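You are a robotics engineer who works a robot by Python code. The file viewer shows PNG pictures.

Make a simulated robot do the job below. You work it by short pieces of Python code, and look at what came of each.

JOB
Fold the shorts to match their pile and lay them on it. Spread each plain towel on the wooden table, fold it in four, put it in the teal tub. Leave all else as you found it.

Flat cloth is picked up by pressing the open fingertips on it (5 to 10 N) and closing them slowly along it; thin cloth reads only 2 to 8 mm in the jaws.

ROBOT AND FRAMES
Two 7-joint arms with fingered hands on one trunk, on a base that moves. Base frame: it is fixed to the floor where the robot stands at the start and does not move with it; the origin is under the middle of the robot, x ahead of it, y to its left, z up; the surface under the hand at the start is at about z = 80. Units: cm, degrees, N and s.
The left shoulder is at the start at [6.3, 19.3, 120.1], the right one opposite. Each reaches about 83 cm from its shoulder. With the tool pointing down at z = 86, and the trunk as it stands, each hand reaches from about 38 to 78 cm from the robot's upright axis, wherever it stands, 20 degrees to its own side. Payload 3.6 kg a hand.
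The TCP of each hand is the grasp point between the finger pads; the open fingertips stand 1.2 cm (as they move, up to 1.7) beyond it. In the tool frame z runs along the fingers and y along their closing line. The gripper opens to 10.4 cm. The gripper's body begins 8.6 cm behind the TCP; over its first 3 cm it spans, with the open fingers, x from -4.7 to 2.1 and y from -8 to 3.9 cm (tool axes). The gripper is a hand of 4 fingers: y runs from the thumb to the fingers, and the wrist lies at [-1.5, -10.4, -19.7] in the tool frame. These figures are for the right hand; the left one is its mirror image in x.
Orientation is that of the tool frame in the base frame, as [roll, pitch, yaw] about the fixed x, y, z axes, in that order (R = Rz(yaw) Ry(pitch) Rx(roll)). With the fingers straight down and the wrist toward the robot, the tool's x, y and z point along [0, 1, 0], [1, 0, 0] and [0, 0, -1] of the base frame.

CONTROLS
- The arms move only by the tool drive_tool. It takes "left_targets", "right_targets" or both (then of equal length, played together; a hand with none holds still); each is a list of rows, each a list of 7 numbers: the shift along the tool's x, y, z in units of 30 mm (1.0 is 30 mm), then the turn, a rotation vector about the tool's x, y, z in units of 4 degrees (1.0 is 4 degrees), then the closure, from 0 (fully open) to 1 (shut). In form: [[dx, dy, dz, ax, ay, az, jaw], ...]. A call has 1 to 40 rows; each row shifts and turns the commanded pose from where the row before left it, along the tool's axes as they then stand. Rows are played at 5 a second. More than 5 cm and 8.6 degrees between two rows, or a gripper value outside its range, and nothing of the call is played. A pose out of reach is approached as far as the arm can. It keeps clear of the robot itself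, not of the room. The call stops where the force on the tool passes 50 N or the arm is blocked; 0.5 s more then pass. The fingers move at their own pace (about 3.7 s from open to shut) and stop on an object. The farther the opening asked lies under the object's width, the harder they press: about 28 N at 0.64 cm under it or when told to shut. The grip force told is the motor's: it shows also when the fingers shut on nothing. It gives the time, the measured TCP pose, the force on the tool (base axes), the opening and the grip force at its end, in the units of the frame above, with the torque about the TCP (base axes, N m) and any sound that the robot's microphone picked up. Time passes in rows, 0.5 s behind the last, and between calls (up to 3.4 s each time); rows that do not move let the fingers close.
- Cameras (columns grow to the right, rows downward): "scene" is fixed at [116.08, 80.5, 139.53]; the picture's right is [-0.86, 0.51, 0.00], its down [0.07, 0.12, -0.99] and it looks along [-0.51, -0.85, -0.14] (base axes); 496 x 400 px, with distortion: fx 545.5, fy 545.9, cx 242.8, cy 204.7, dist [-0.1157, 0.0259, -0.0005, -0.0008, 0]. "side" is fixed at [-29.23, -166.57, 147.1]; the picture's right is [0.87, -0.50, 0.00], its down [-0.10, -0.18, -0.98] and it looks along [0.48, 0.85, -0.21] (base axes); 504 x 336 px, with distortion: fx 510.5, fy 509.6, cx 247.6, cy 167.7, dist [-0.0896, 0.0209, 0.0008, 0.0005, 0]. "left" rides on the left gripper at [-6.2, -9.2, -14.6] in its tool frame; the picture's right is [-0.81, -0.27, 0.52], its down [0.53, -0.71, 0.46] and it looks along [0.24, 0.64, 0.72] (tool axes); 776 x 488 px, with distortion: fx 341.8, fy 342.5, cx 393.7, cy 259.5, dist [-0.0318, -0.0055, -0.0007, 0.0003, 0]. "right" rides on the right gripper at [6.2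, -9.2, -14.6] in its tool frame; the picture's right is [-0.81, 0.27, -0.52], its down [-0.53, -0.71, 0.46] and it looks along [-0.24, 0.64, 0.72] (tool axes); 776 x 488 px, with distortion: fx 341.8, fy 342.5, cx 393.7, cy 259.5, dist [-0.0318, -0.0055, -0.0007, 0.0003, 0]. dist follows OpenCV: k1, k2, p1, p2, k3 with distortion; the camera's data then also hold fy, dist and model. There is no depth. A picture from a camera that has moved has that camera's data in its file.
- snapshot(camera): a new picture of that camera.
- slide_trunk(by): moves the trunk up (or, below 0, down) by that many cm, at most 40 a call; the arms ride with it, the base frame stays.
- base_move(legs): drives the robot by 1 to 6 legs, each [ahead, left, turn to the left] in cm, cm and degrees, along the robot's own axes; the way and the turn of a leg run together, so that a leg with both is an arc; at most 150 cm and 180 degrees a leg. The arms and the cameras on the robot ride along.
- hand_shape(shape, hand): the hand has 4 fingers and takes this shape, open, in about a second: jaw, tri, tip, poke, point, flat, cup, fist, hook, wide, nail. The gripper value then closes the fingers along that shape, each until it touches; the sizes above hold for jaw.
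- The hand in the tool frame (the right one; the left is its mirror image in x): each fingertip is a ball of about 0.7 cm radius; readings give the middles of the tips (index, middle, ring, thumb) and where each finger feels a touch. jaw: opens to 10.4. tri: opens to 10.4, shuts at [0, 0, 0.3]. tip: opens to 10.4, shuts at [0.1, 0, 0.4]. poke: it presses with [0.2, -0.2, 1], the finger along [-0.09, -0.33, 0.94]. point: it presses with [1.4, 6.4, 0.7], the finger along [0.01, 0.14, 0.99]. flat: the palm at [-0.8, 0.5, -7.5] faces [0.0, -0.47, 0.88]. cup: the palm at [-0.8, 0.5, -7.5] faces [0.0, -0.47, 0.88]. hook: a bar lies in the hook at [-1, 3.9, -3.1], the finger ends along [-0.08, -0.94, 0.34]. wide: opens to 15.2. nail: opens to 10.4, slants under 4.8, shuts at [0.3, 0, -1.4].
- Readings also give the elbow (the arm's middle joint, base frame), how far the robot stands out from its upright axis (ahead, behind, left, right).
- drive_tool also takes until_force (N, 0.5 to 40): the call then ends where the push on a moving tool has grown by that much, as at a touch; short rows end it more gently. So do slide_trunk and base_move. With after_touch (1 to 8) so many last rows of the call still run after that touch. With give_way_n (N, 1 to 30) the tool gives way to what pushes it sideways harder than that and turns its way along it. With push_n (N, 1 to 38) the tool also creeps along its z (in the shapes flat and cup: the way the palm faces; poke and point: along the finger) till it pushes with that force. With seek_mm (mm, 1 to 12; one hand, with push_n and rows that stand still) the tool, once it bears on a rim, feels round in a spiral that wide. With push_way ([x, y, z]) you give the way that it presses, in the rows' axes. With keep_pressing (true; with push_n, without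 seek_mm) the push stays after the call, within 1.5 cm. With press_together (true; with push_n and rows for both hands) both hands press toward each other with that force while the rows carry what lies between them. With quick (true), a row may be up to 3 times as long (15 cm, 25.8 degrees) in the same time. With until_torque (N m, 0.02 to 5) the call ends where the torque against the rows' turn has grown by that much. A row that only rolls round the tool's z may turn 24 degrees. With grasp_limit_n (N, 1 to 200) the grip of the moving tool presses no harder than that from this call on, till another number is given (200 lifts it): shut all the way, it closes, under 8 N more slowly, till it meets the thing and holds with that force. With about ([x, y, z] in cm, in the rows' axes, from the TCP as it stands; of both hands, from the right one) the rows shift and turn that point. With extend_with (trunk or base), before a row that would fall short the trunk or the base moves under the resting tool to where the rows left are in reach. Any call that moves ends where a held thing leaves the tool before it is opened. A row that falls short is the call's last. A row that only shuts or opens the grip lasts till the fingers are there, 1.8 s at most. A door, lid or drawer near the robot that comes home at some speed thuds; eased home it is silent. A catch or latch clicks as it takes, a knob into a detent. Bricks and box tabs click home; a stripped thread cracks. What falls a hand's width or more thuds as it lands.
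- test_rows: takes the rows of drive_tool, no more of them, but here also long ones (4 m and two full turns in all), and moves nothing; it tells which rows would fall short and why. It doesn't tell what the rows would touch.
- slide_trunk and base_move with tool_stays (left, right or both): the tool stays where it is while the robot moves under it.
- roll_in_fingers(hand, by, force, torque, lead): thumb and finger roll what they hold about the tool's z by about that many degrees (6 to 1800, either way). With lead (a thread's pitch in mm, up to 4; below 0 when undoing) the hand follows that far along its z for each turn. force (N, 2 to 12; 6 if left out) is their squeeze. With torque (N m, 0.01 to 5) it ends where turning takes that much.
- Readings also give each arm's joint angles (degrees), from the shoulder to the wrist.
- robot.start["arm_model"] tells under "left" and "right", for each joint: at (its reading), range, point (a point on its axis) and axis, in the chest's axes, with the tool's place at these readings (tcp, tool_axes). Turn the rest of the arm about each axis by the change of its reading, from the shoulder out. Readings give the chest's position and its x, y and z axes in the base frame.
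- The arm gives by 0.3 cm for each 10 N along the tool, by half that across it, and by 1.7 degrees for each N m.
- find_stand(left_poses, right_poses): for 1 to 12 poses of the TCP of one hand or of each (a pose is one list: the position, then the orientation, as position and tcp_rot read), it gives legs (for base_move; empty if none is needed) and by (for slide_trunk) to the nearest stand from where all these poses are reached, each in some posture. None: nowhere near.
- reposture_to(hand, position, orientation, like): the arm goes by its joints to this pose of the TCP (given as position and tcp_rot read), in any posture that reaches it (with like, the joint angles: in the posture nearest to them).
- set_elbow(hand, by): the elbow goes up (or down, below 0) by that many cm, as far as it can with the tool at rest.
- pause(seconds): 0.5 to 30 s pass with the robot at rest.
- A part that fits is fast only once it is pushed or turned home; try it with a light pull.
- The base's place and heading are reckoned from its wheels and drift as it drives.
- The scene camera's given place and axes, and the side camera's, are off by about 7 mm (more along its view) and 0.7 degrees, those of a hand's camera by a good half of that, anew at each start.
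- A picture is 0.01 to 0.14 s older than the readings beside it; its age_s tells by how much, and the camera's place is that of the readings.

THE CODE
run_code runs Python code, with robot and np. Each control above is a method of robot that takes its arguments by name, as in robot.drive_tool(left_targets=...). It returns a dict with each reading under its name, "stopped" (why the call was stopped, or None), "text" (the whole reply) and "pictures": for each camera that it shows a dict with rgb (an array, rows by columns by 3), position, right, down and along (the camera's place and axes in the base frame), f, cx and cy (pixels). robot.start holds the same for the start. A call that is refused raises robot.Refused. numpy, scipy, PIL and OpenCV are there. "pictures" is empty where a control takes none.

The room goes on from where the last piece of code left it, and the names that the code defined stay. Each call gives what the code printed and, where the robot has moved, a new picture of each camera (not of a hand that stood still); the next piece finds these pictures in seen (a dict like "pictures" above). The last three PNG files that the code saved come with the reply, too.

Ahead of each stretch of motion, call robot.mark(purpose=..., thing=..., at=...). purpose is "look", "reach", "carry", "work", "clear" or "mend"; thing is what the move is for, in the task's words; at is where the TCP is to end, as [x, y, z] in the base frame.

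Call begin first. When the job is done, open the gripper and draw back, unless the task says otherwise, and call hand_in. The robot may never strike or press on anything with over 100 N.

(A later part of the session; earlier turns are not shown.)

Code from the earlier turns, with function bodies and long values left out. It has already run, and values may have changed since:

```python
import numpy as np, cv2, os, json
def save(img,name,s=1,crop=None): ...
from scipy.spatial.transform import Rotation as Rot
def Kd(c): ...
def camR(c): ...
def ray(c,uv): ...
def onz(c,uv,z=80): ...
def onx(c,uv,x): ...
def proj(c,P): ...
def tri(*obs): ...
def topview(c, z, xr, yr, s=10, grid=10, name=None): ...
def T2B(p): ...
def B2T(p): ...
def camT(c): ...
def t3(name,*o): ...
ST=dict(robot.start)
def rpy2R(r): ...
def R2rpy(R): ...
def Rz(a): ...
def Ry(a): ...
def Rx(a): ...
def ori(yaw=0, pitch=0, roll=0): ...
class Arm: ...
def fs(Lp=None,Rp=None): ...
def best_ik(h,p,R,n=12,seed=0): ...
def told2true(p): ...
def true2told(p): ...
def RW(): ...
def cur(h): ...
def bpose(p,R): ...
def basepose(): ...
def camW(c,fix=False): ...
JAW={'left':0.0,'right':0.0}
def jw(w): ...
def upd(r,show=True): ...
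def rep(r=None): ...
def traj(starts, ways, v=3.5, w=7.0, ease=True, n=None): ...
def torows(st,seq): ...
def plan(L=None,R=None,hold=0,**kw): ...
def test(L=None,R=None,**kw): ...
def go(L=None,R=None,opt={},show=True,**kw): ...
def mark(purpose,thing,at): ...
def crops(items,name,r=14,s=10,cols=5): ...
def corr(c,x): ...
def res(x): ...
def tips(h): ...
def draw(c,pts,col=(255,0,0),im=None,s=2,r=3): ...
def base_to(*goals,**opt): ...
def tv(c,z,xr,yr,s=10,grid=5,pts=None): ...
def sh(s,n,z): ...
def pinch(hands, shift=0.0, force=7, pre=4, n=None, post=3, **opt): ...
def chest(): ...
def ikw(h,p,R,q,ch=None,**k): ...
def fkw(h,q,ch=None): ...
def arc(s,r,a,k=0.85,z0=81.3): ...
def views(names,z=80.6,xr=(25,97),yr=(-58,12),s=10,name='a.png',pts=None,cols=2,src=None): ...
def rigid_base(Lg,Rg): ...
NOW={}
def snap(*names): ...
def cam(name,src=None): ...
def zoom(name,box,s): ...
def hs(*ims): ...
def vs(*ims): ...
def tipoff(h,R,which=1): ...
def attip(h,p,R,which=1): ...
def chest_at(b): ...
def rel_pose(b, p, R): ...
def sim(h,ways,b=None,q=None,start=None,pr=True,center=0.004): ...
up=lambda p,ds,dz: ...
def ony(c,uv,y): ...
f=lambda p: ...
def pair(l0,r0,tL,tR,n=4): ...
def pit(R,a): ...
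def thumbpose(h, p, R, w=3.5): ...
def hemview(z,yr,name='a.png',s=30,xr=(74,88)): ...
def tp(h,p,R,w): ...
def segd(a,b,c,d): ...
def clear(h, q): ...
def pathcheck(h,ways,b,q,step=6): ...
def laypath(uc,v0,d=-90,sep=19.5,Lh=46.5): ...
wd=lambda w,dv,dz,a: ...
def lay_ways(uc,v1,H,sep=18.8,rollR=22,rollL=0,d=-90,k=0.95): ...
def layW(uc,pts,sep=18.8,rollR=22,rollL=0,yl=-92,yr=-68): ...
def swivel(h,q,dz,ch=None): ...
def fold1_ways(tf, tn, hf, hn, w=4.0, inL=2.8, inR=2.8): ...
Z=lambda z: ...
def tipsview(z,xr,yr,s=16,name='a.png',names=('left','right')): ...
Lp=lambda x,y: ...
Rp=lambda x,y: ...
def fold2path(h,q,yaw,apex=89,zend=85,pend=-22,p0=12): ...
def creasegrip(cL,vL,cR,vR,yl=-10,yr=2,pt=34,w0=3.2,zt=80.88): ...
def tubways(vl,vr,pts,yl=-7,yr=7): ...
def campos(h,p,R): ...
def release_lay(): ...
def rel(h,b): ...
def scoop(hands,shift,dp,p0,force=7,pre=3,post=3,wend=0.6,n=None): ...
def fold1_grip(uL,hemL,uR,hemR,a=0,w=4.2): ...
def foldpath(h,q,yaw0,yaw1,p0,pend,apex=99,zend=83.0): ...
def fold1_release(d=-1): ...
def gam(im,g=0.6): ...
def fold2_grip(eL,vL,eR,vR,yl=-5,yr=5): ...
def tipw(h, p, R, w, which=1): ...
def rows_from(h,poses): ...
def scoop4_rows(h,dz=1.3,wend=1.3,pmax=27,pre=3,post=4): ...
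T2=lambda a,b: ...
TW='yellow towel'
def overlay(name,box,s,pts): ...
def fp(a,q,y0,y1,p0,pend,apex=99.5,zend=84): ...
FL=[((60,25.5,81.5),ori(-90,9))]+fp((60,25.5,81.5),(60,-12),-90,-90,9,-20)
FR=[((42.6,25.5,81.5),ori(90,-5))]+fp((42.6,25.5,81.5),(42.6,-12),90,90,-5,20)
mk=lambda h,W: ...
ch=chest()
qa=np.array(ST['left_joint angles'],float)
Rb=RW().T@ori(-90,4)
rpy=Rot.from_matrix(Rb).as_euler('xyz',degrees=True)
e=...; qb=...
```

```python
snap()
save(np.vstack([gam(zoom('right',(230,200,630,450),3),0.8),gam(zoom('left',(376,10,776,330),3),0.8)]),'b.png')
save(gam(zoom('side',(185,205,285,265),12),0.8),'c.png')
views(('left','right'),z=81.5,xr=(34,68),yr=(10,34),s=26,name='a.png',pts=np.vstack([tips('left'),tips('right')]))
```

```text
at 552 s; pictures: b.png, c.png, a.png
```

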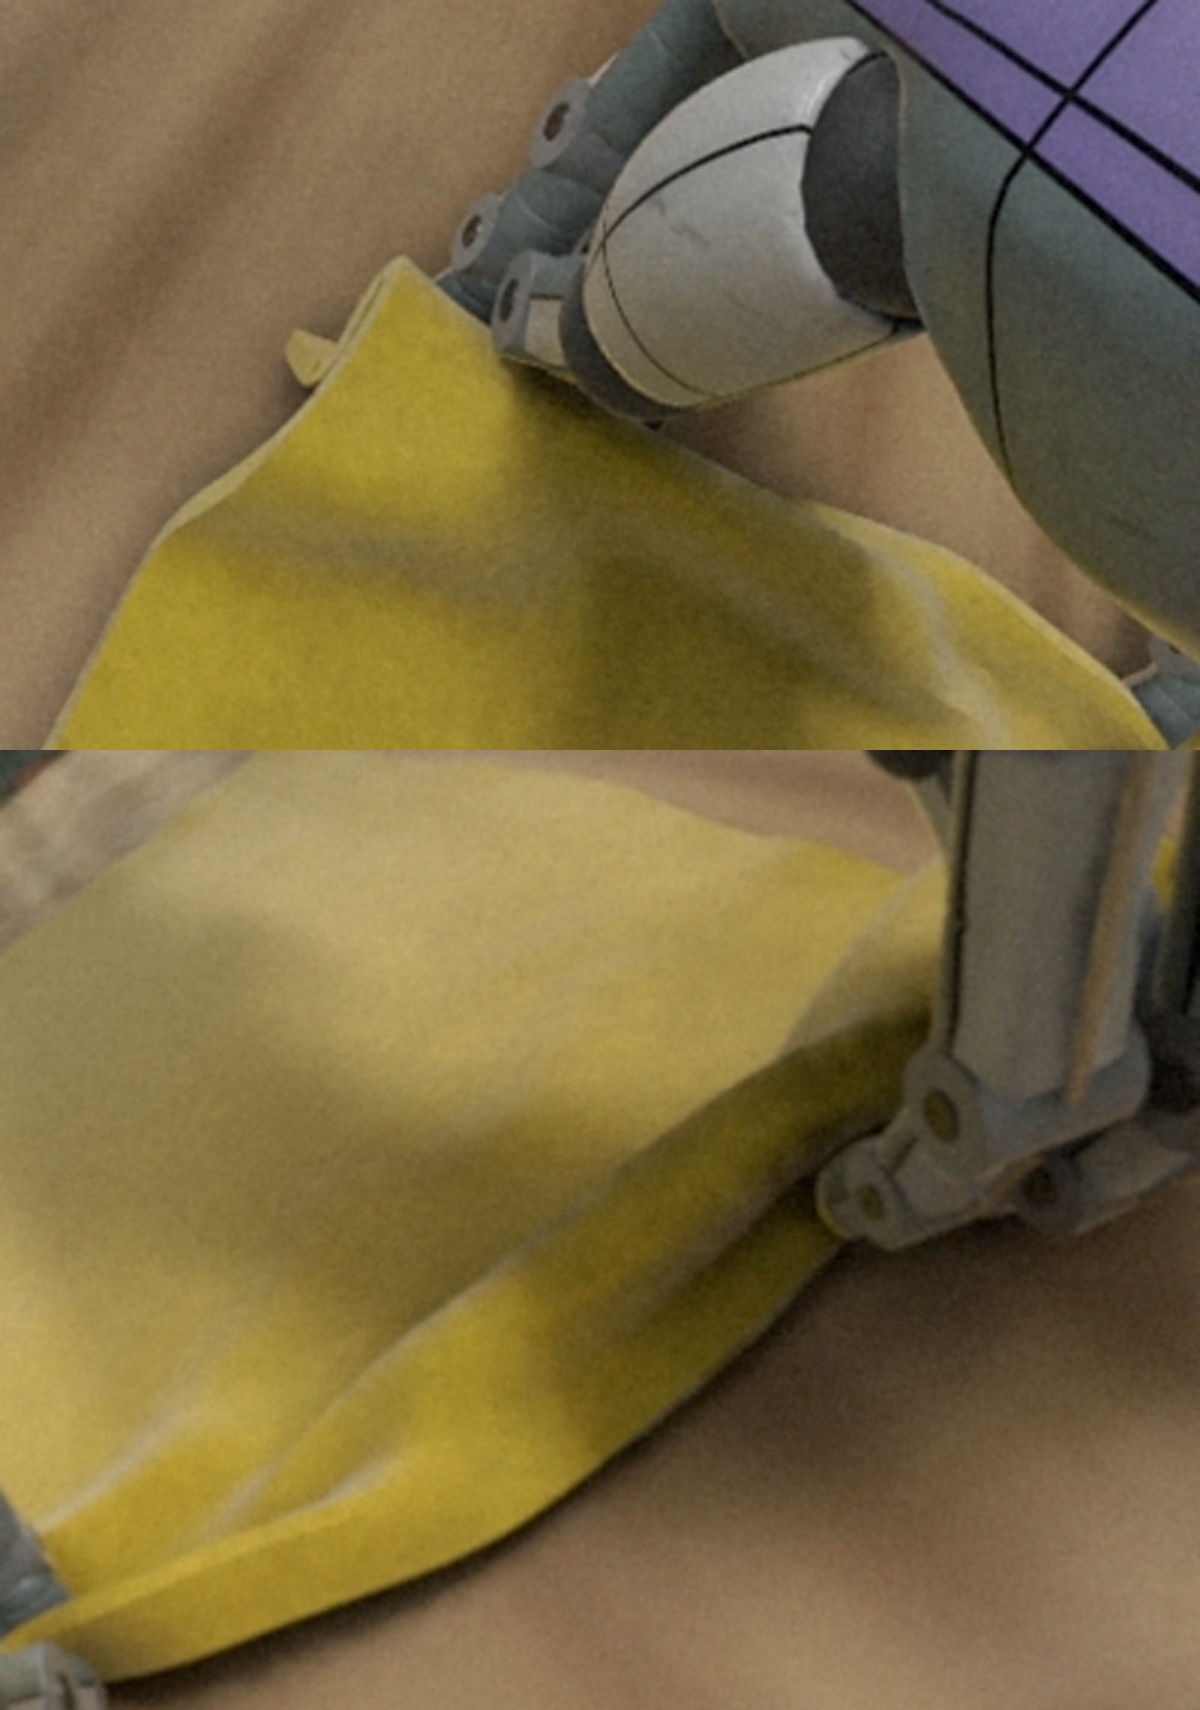

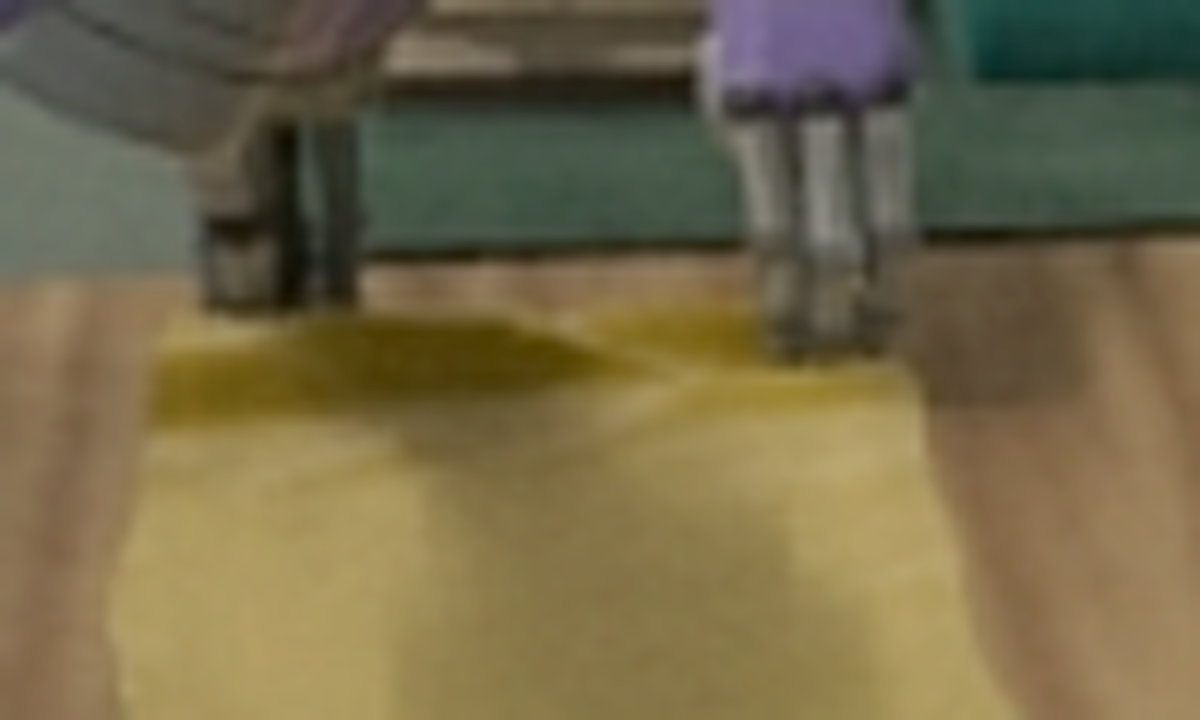

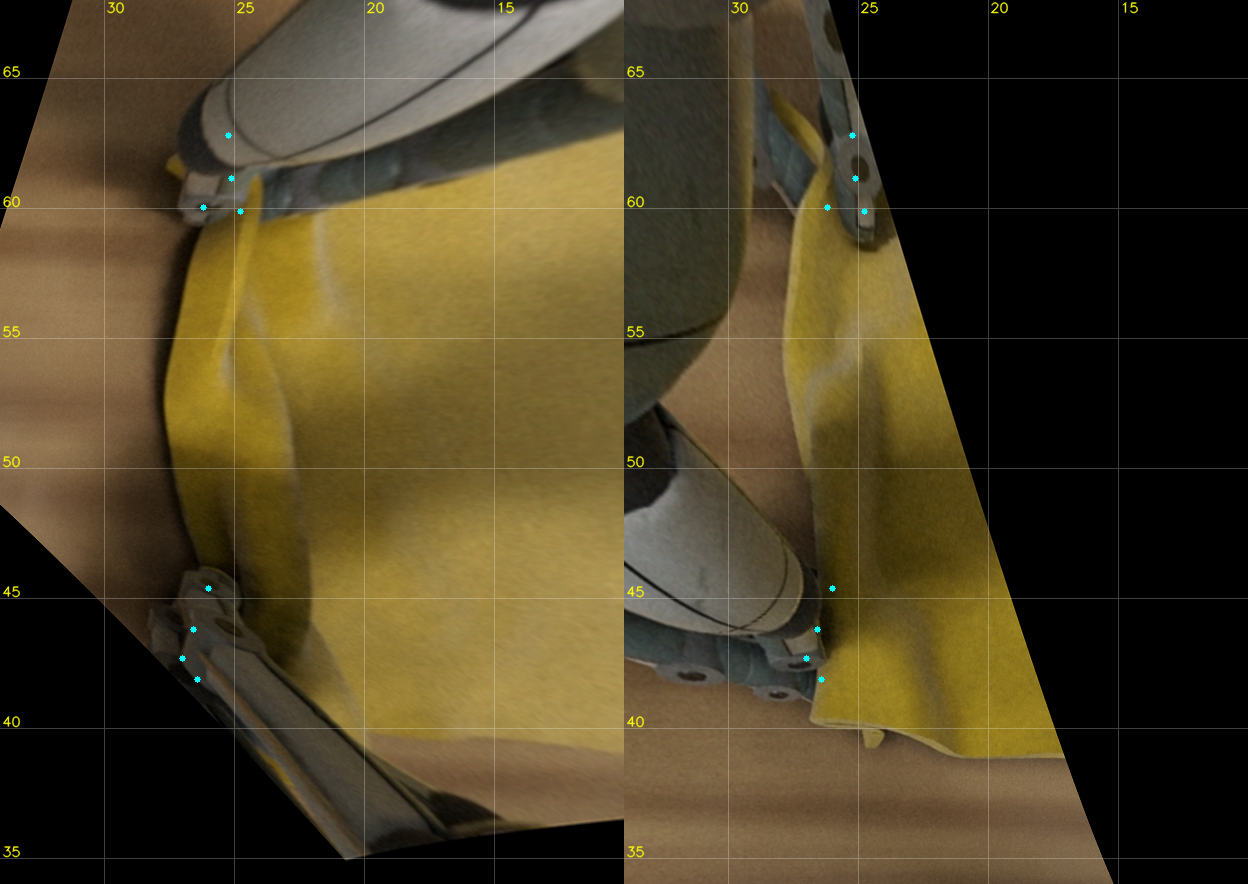

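```python
JAW['right']=1.0
p,Rr=cur('right')
R=[(p+[0,1.3,1.2],ori(90,-3),jw(0.6)),(p+[0,1.5,4.2],ori(90,-1),jw(2.2)),(p+[0,1.2,5.2],ori(90,0),jw(4.2))]
mark('mend',TW,R[-1][0])
r=go(None,R,n=9,ease=False)
snap(); print(tips('right').round(1))
save(np.vstack([gam(zoom('right',(200,230,600,480),3),0.8),gam(zoom('left',(376,10,776,330),3),0.8)]),'b.png')
views(('left','right'),z=80.4,xr=(34,68),yr=(10,34),s=26,name='a.png',pts=np.vstack([tips('left'),tips('right')]))
```

```text
9 rows
left [60.  26.1 81.2] z [ 0.   -0.16 -0.99] y [-0.   -0.99  0.16] F [0.2 0.9 3.7] w 0.31 g 27.8 q [89, 46, -84, 52, 133, -70, -101]
right [42.6 27.3 86.2] z [-0.01 -0.   -1.  ] y [-0.  1. -0.] F [ 0.2 -0.2 -0.6] w 3.93 g 0.2 q [90, -8, -88, 81, 66, -54, -2]
t 554.4 base [7.3 0.5 0.3] chest [10.89, -5.45, 120.87] [0.8454, -0.3197, -0.4279] out [59.0, 26.0, 50.0, 26.0]
[[42.  30.  85.7]
 [43.7 30.  85.8]
 [45.2 30.1 86.2]
 [42.6 24.3 85.9]]
at 554 s; pictures: scene, right, left, side, b.png, a.png
```

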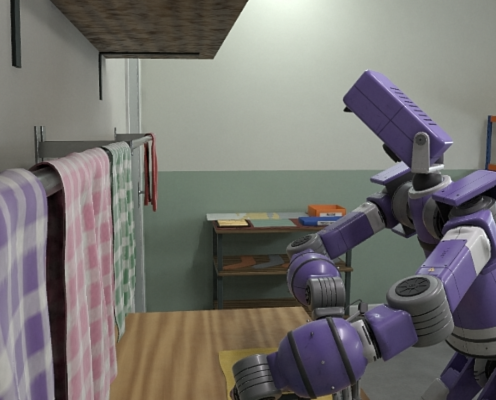

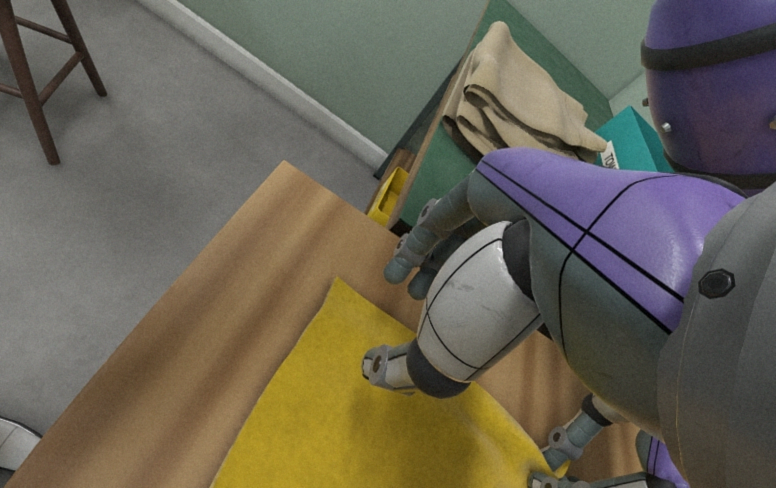

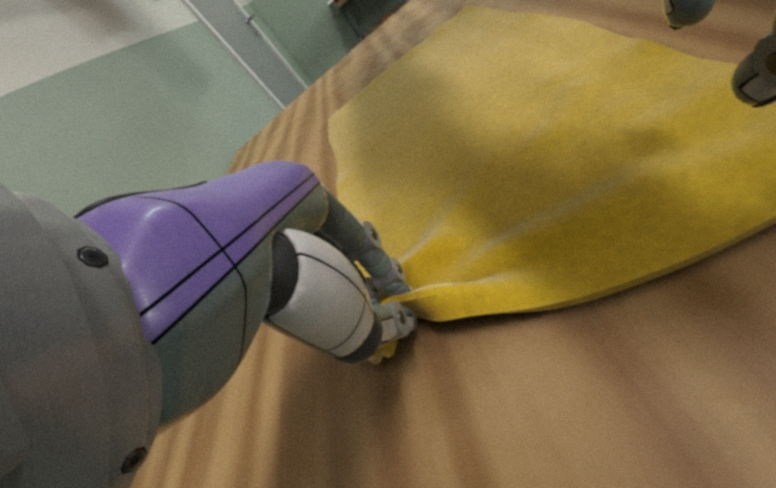

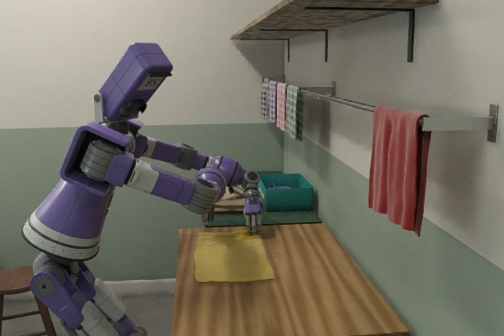

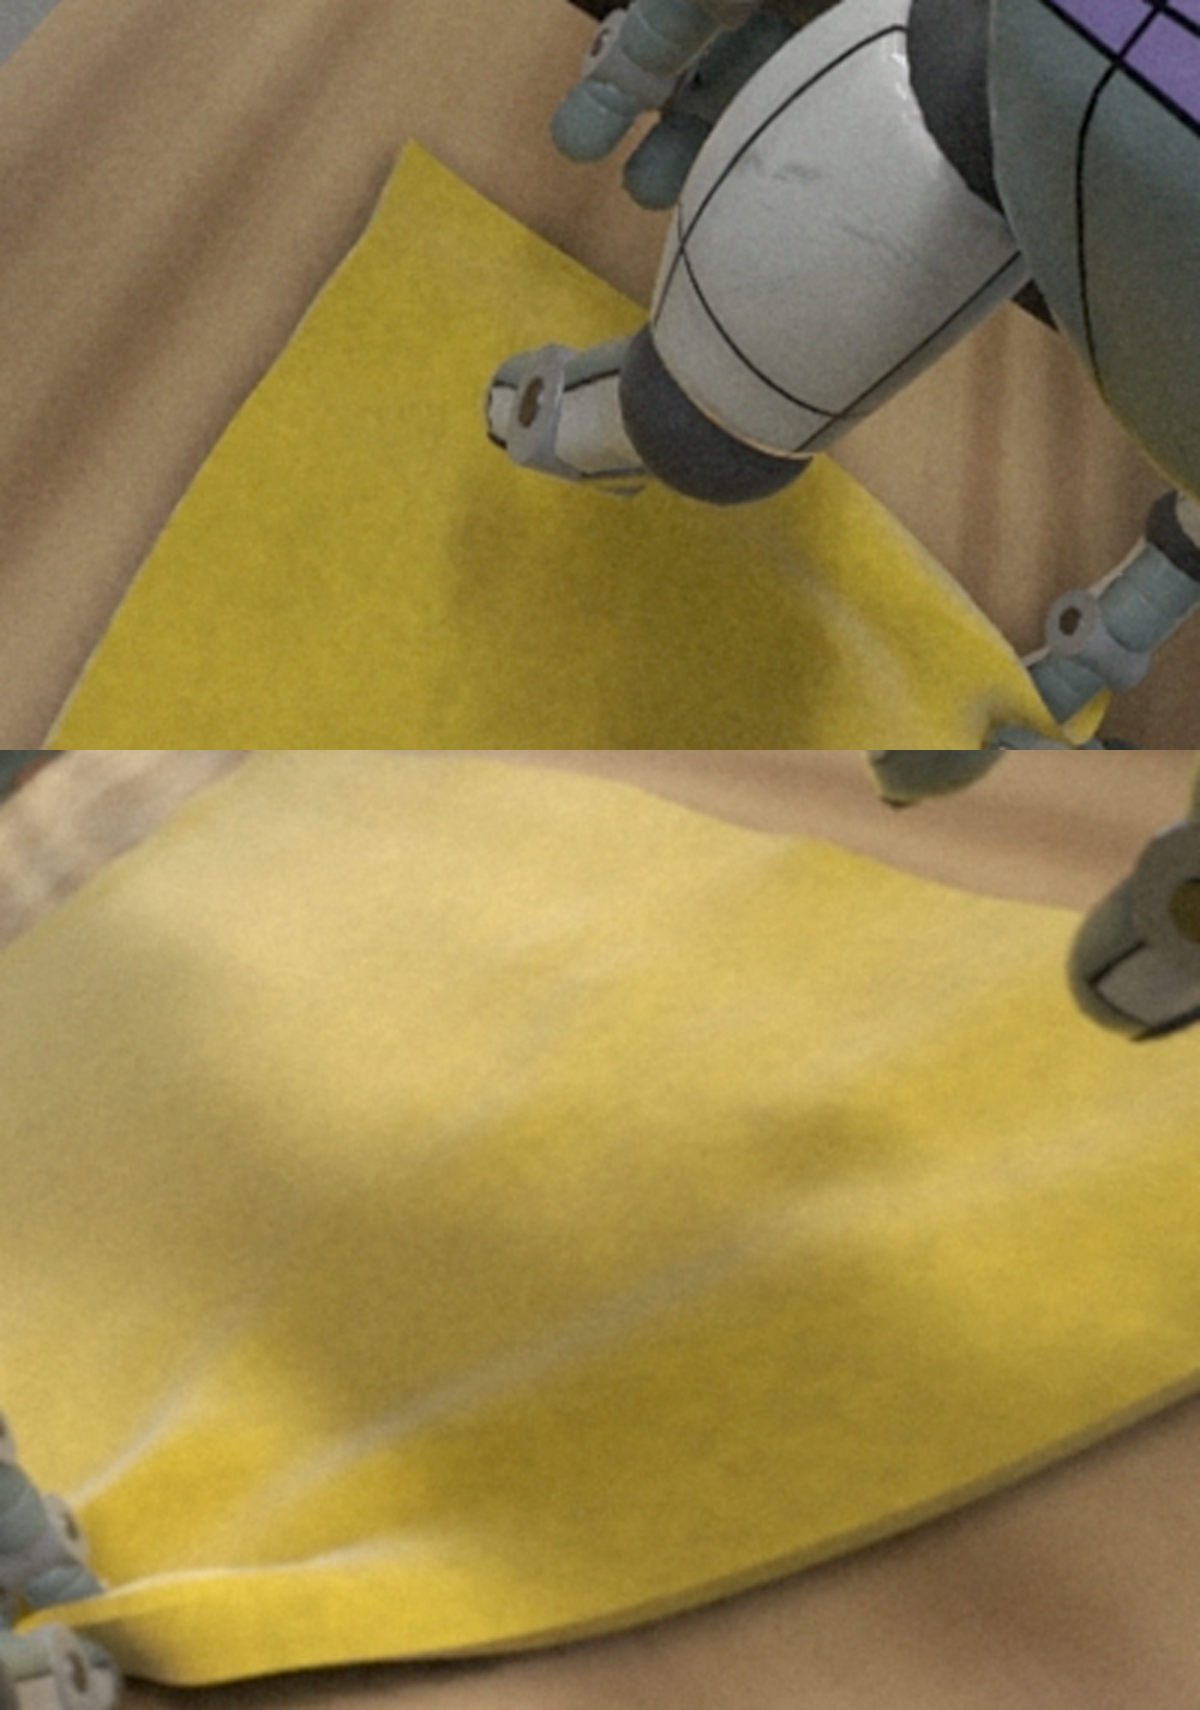

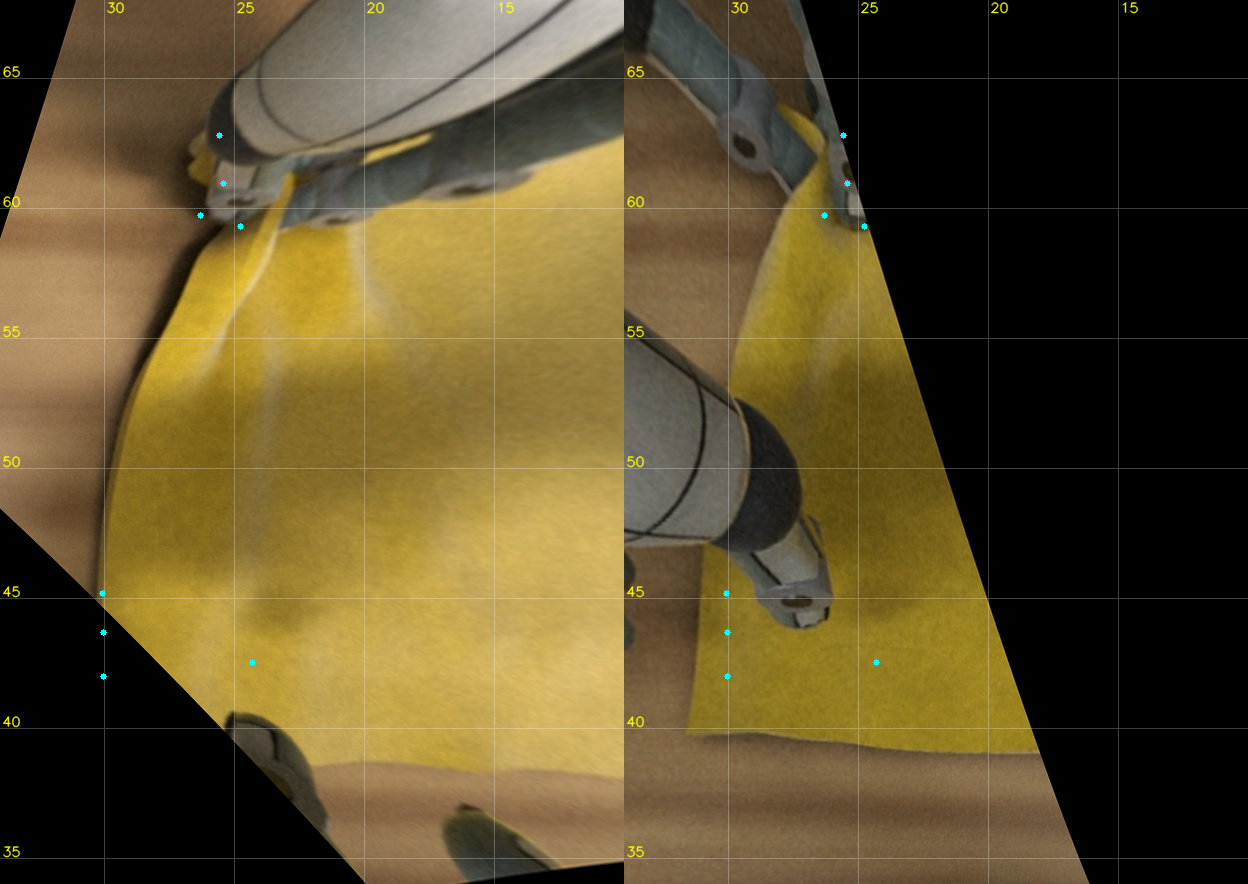

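```python
RR=ori(90,-0.5); pr=np.array([43.0,31.4-(2.1+0.75-0.8),0])
mark('mend',TW,pr+[0,-1.7,81.3])
r=go(None,[(pr+[0,0,83.5],RR,jw(4.2)),(pr+[0,0,81.5],RR,jw(4.2))],v=2.2,show=False)
print(tips('right').round(1))
r=scoop(['right'],-1.7,-1,-0.5,force=8)
snap(); print(tips('right').round(1))
save(np.vstack([gam(zoom('right',(230,200,630,450),3),0.8),gam(zoom('left',(376,10,776,330),3),0.8)]),'b.png')
views(('left','right'),z=81.5,xr=(34,68),yr=(10,34),s=26,name='a.png',pts=np.vstack([tips('left'),tips('right')]))
```

```text
[[42.5 32.1 81. ]
 [44.1 32.1 81.1]
 [45.6 32.2 81.5]
 [43.  26.4 81.2]]
left [59.9 26.  81.3] z [ 0.   -0.16 -0.99] y [-0.   -0.99  0.16] F [-0.7  0.7  4.1] w 0.31 g 28.1 q [89, 46, -84, 52, 133, -70, -101]
right [42.9 27.9 81.2] z [-0.   -0.02 -1.  ] y [ 0.    1.   -0.02] F [-1.9  0.6  8.9] w 0.51 g 27.4 q [85, -10, -91, 73, 64, -50, -7]
t 559.4 base [7.3 0.5 0.3] chest [10.81, -5.45, 120.87] [0.8457, -0.3197, -0.4273] out [59.0, 26.0, 50.0, 26.0]
  > right_touch: [[0.97, 1.24, 1.19], -, -, -]
[[42.3 29.  80.9]
 [44.1 28.7 80.9]
 [45.6 28.2 81.2]
 [42.8 27.5 81.2]]
at 560 s; pictures: scene, right, side, b.png, a.png
```

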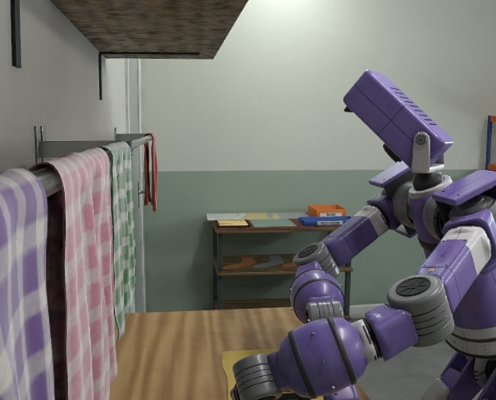

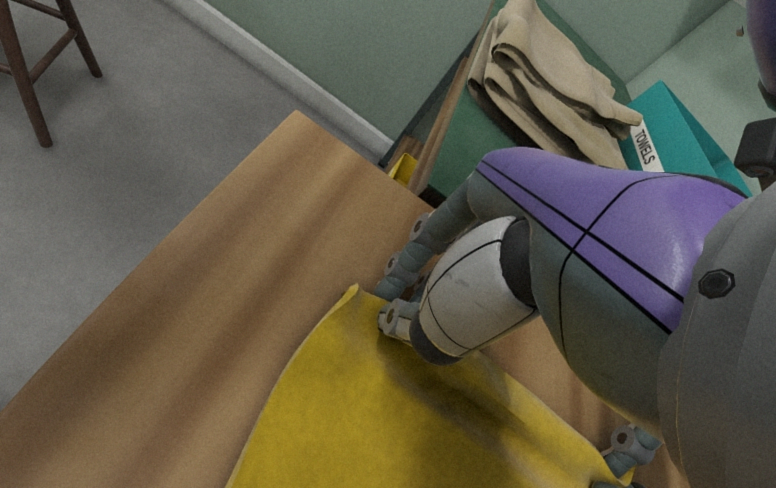

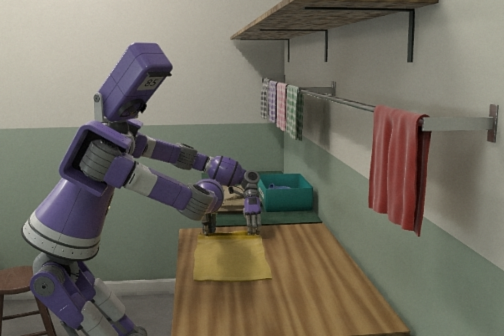

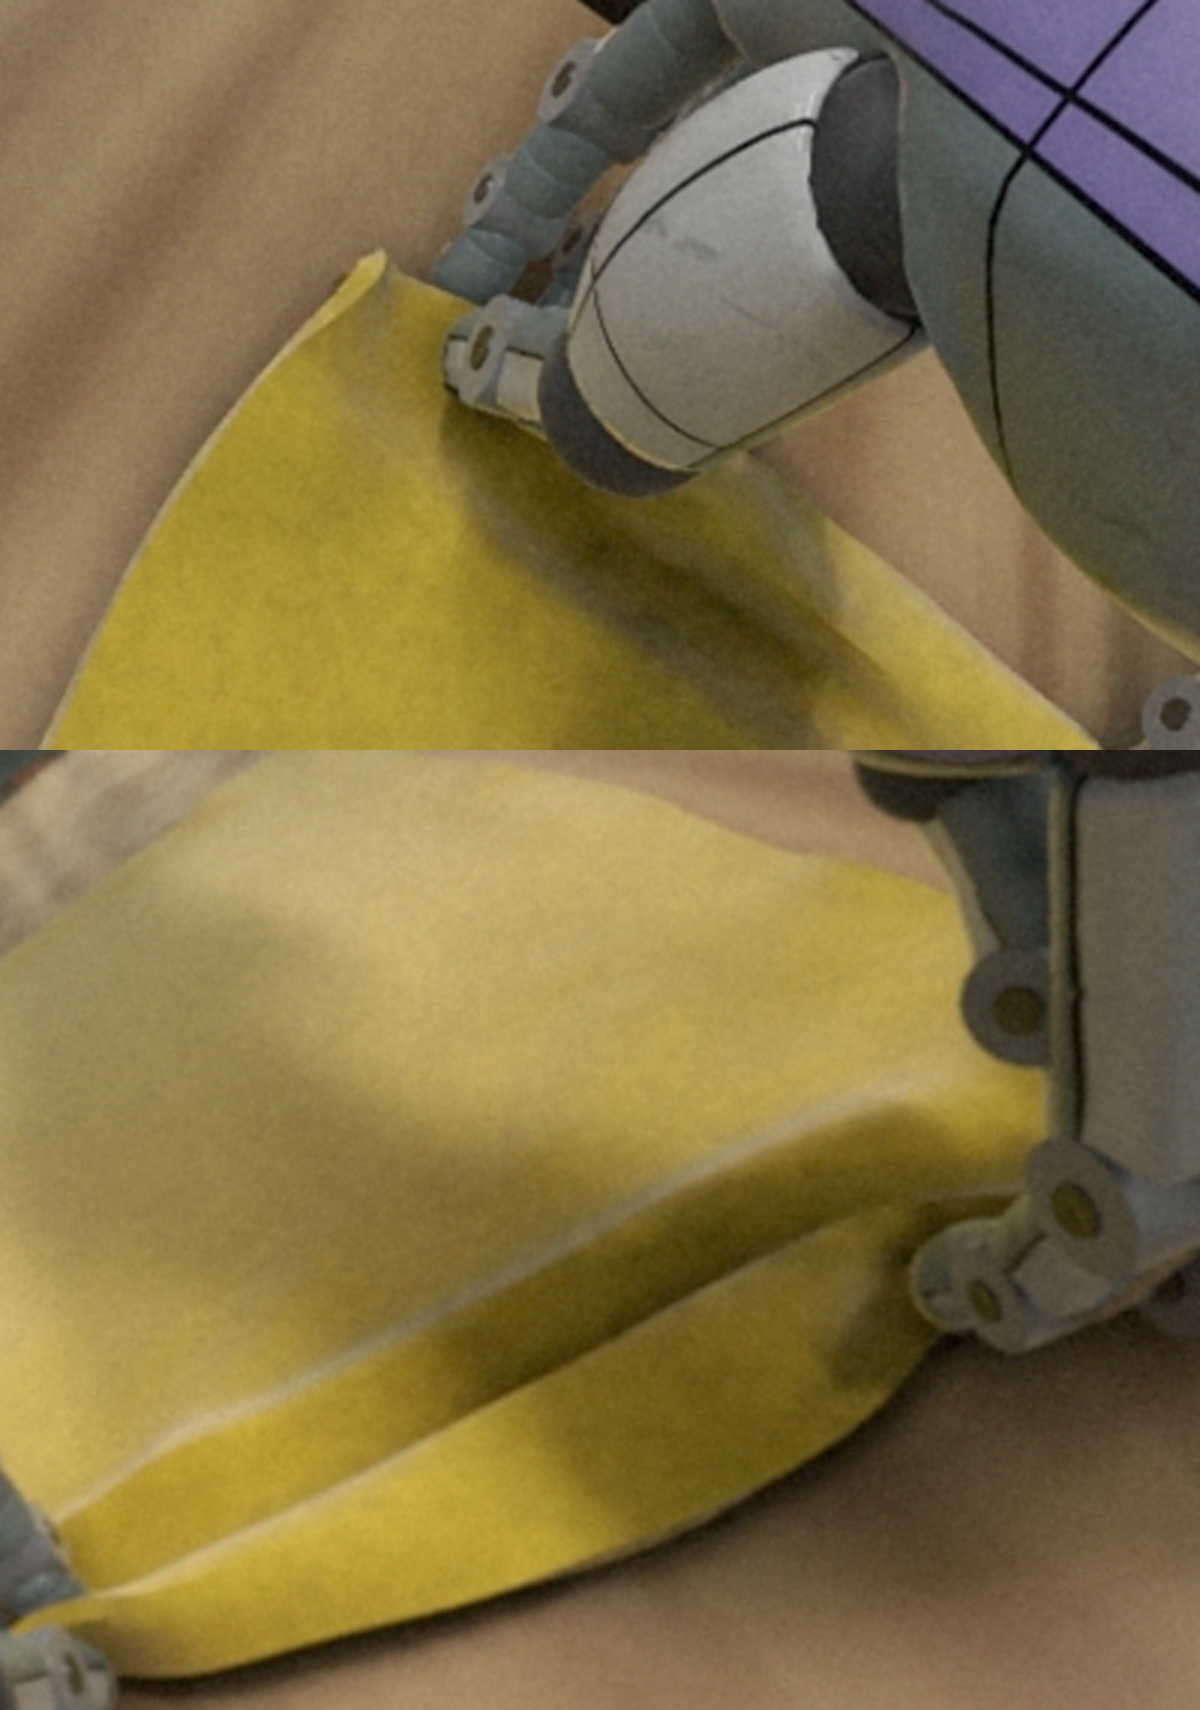

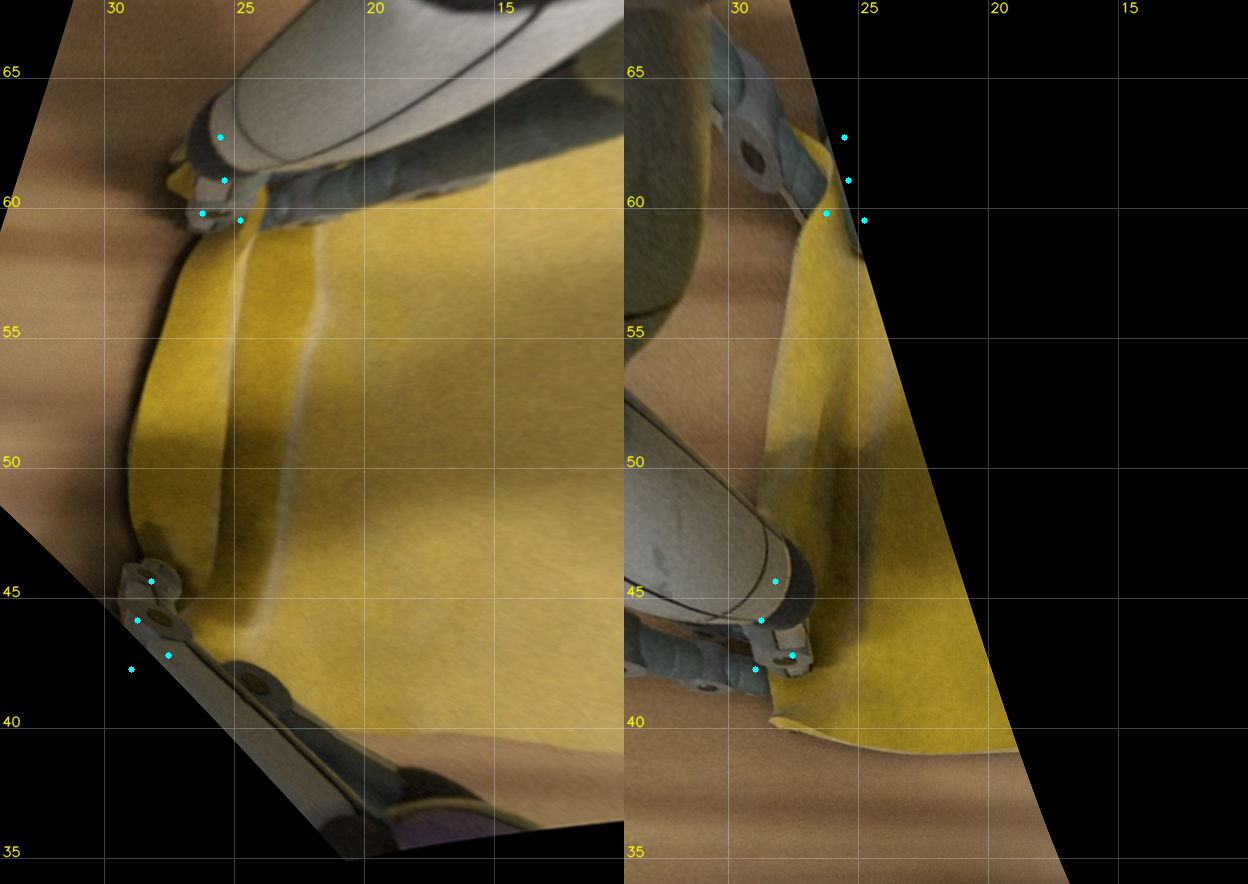

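```python
views(('left','side','scene'),z=80.4,xr=(32,70),yr=(-24,36),s=11,name='c.png')
pL=cur('left')[0]; pR=cur('right')[0]
L=[((pL[0],pL[1]-1.5,84.5),ori(-90,8)),((pL[0],22.3,87.5),ori(-90,6))]
R=[((pR[0],pR[1]-2.0,84.5),ori(90,-1)),((pR[0],22.8,87.5),ori(90,1))]
mark('work',TW,(60,-10,84))
r=go(L,R,v=1.5)
snap()
save(np.vstack([gam(NOW['left']['rgb'],0.8),gam(NOW['right']['rgb'],0.8)]),'b.png',s=1.3)
views(('left','side','scene'),z=80.4,xr=(32,70),yr=(-24,36),s=11,name='a.png')
```

```text
7 rows
left [60.  22.3 87.3] z [-0.   -0.1  -0.99] y [ 0.   -0.99  0.1 ] F [ 0.3  0.4 -0.3] w 0.31 g 28.1 q [96, 50, -85, 69, 126, -67, -85]
right [43.  22.6 87.1] z [ 0.    0.01 -1.  ] y [-0.    1.    0.01] F [-0.3 -0.3 -0.1] w 0.36 g 28.0 q [89, 1, -86, 92, 65, -56, -2]
t 561.5 base [7.3 0.5 0.3] chest [10.91, -5.45, 120.86] [0.8453, -0.3197, -0.4281] out [59.0, 26.0, 48.0, 26.0]
at 562 s; pictures: scene, right, left, side, c.png, b.png, a.png
```

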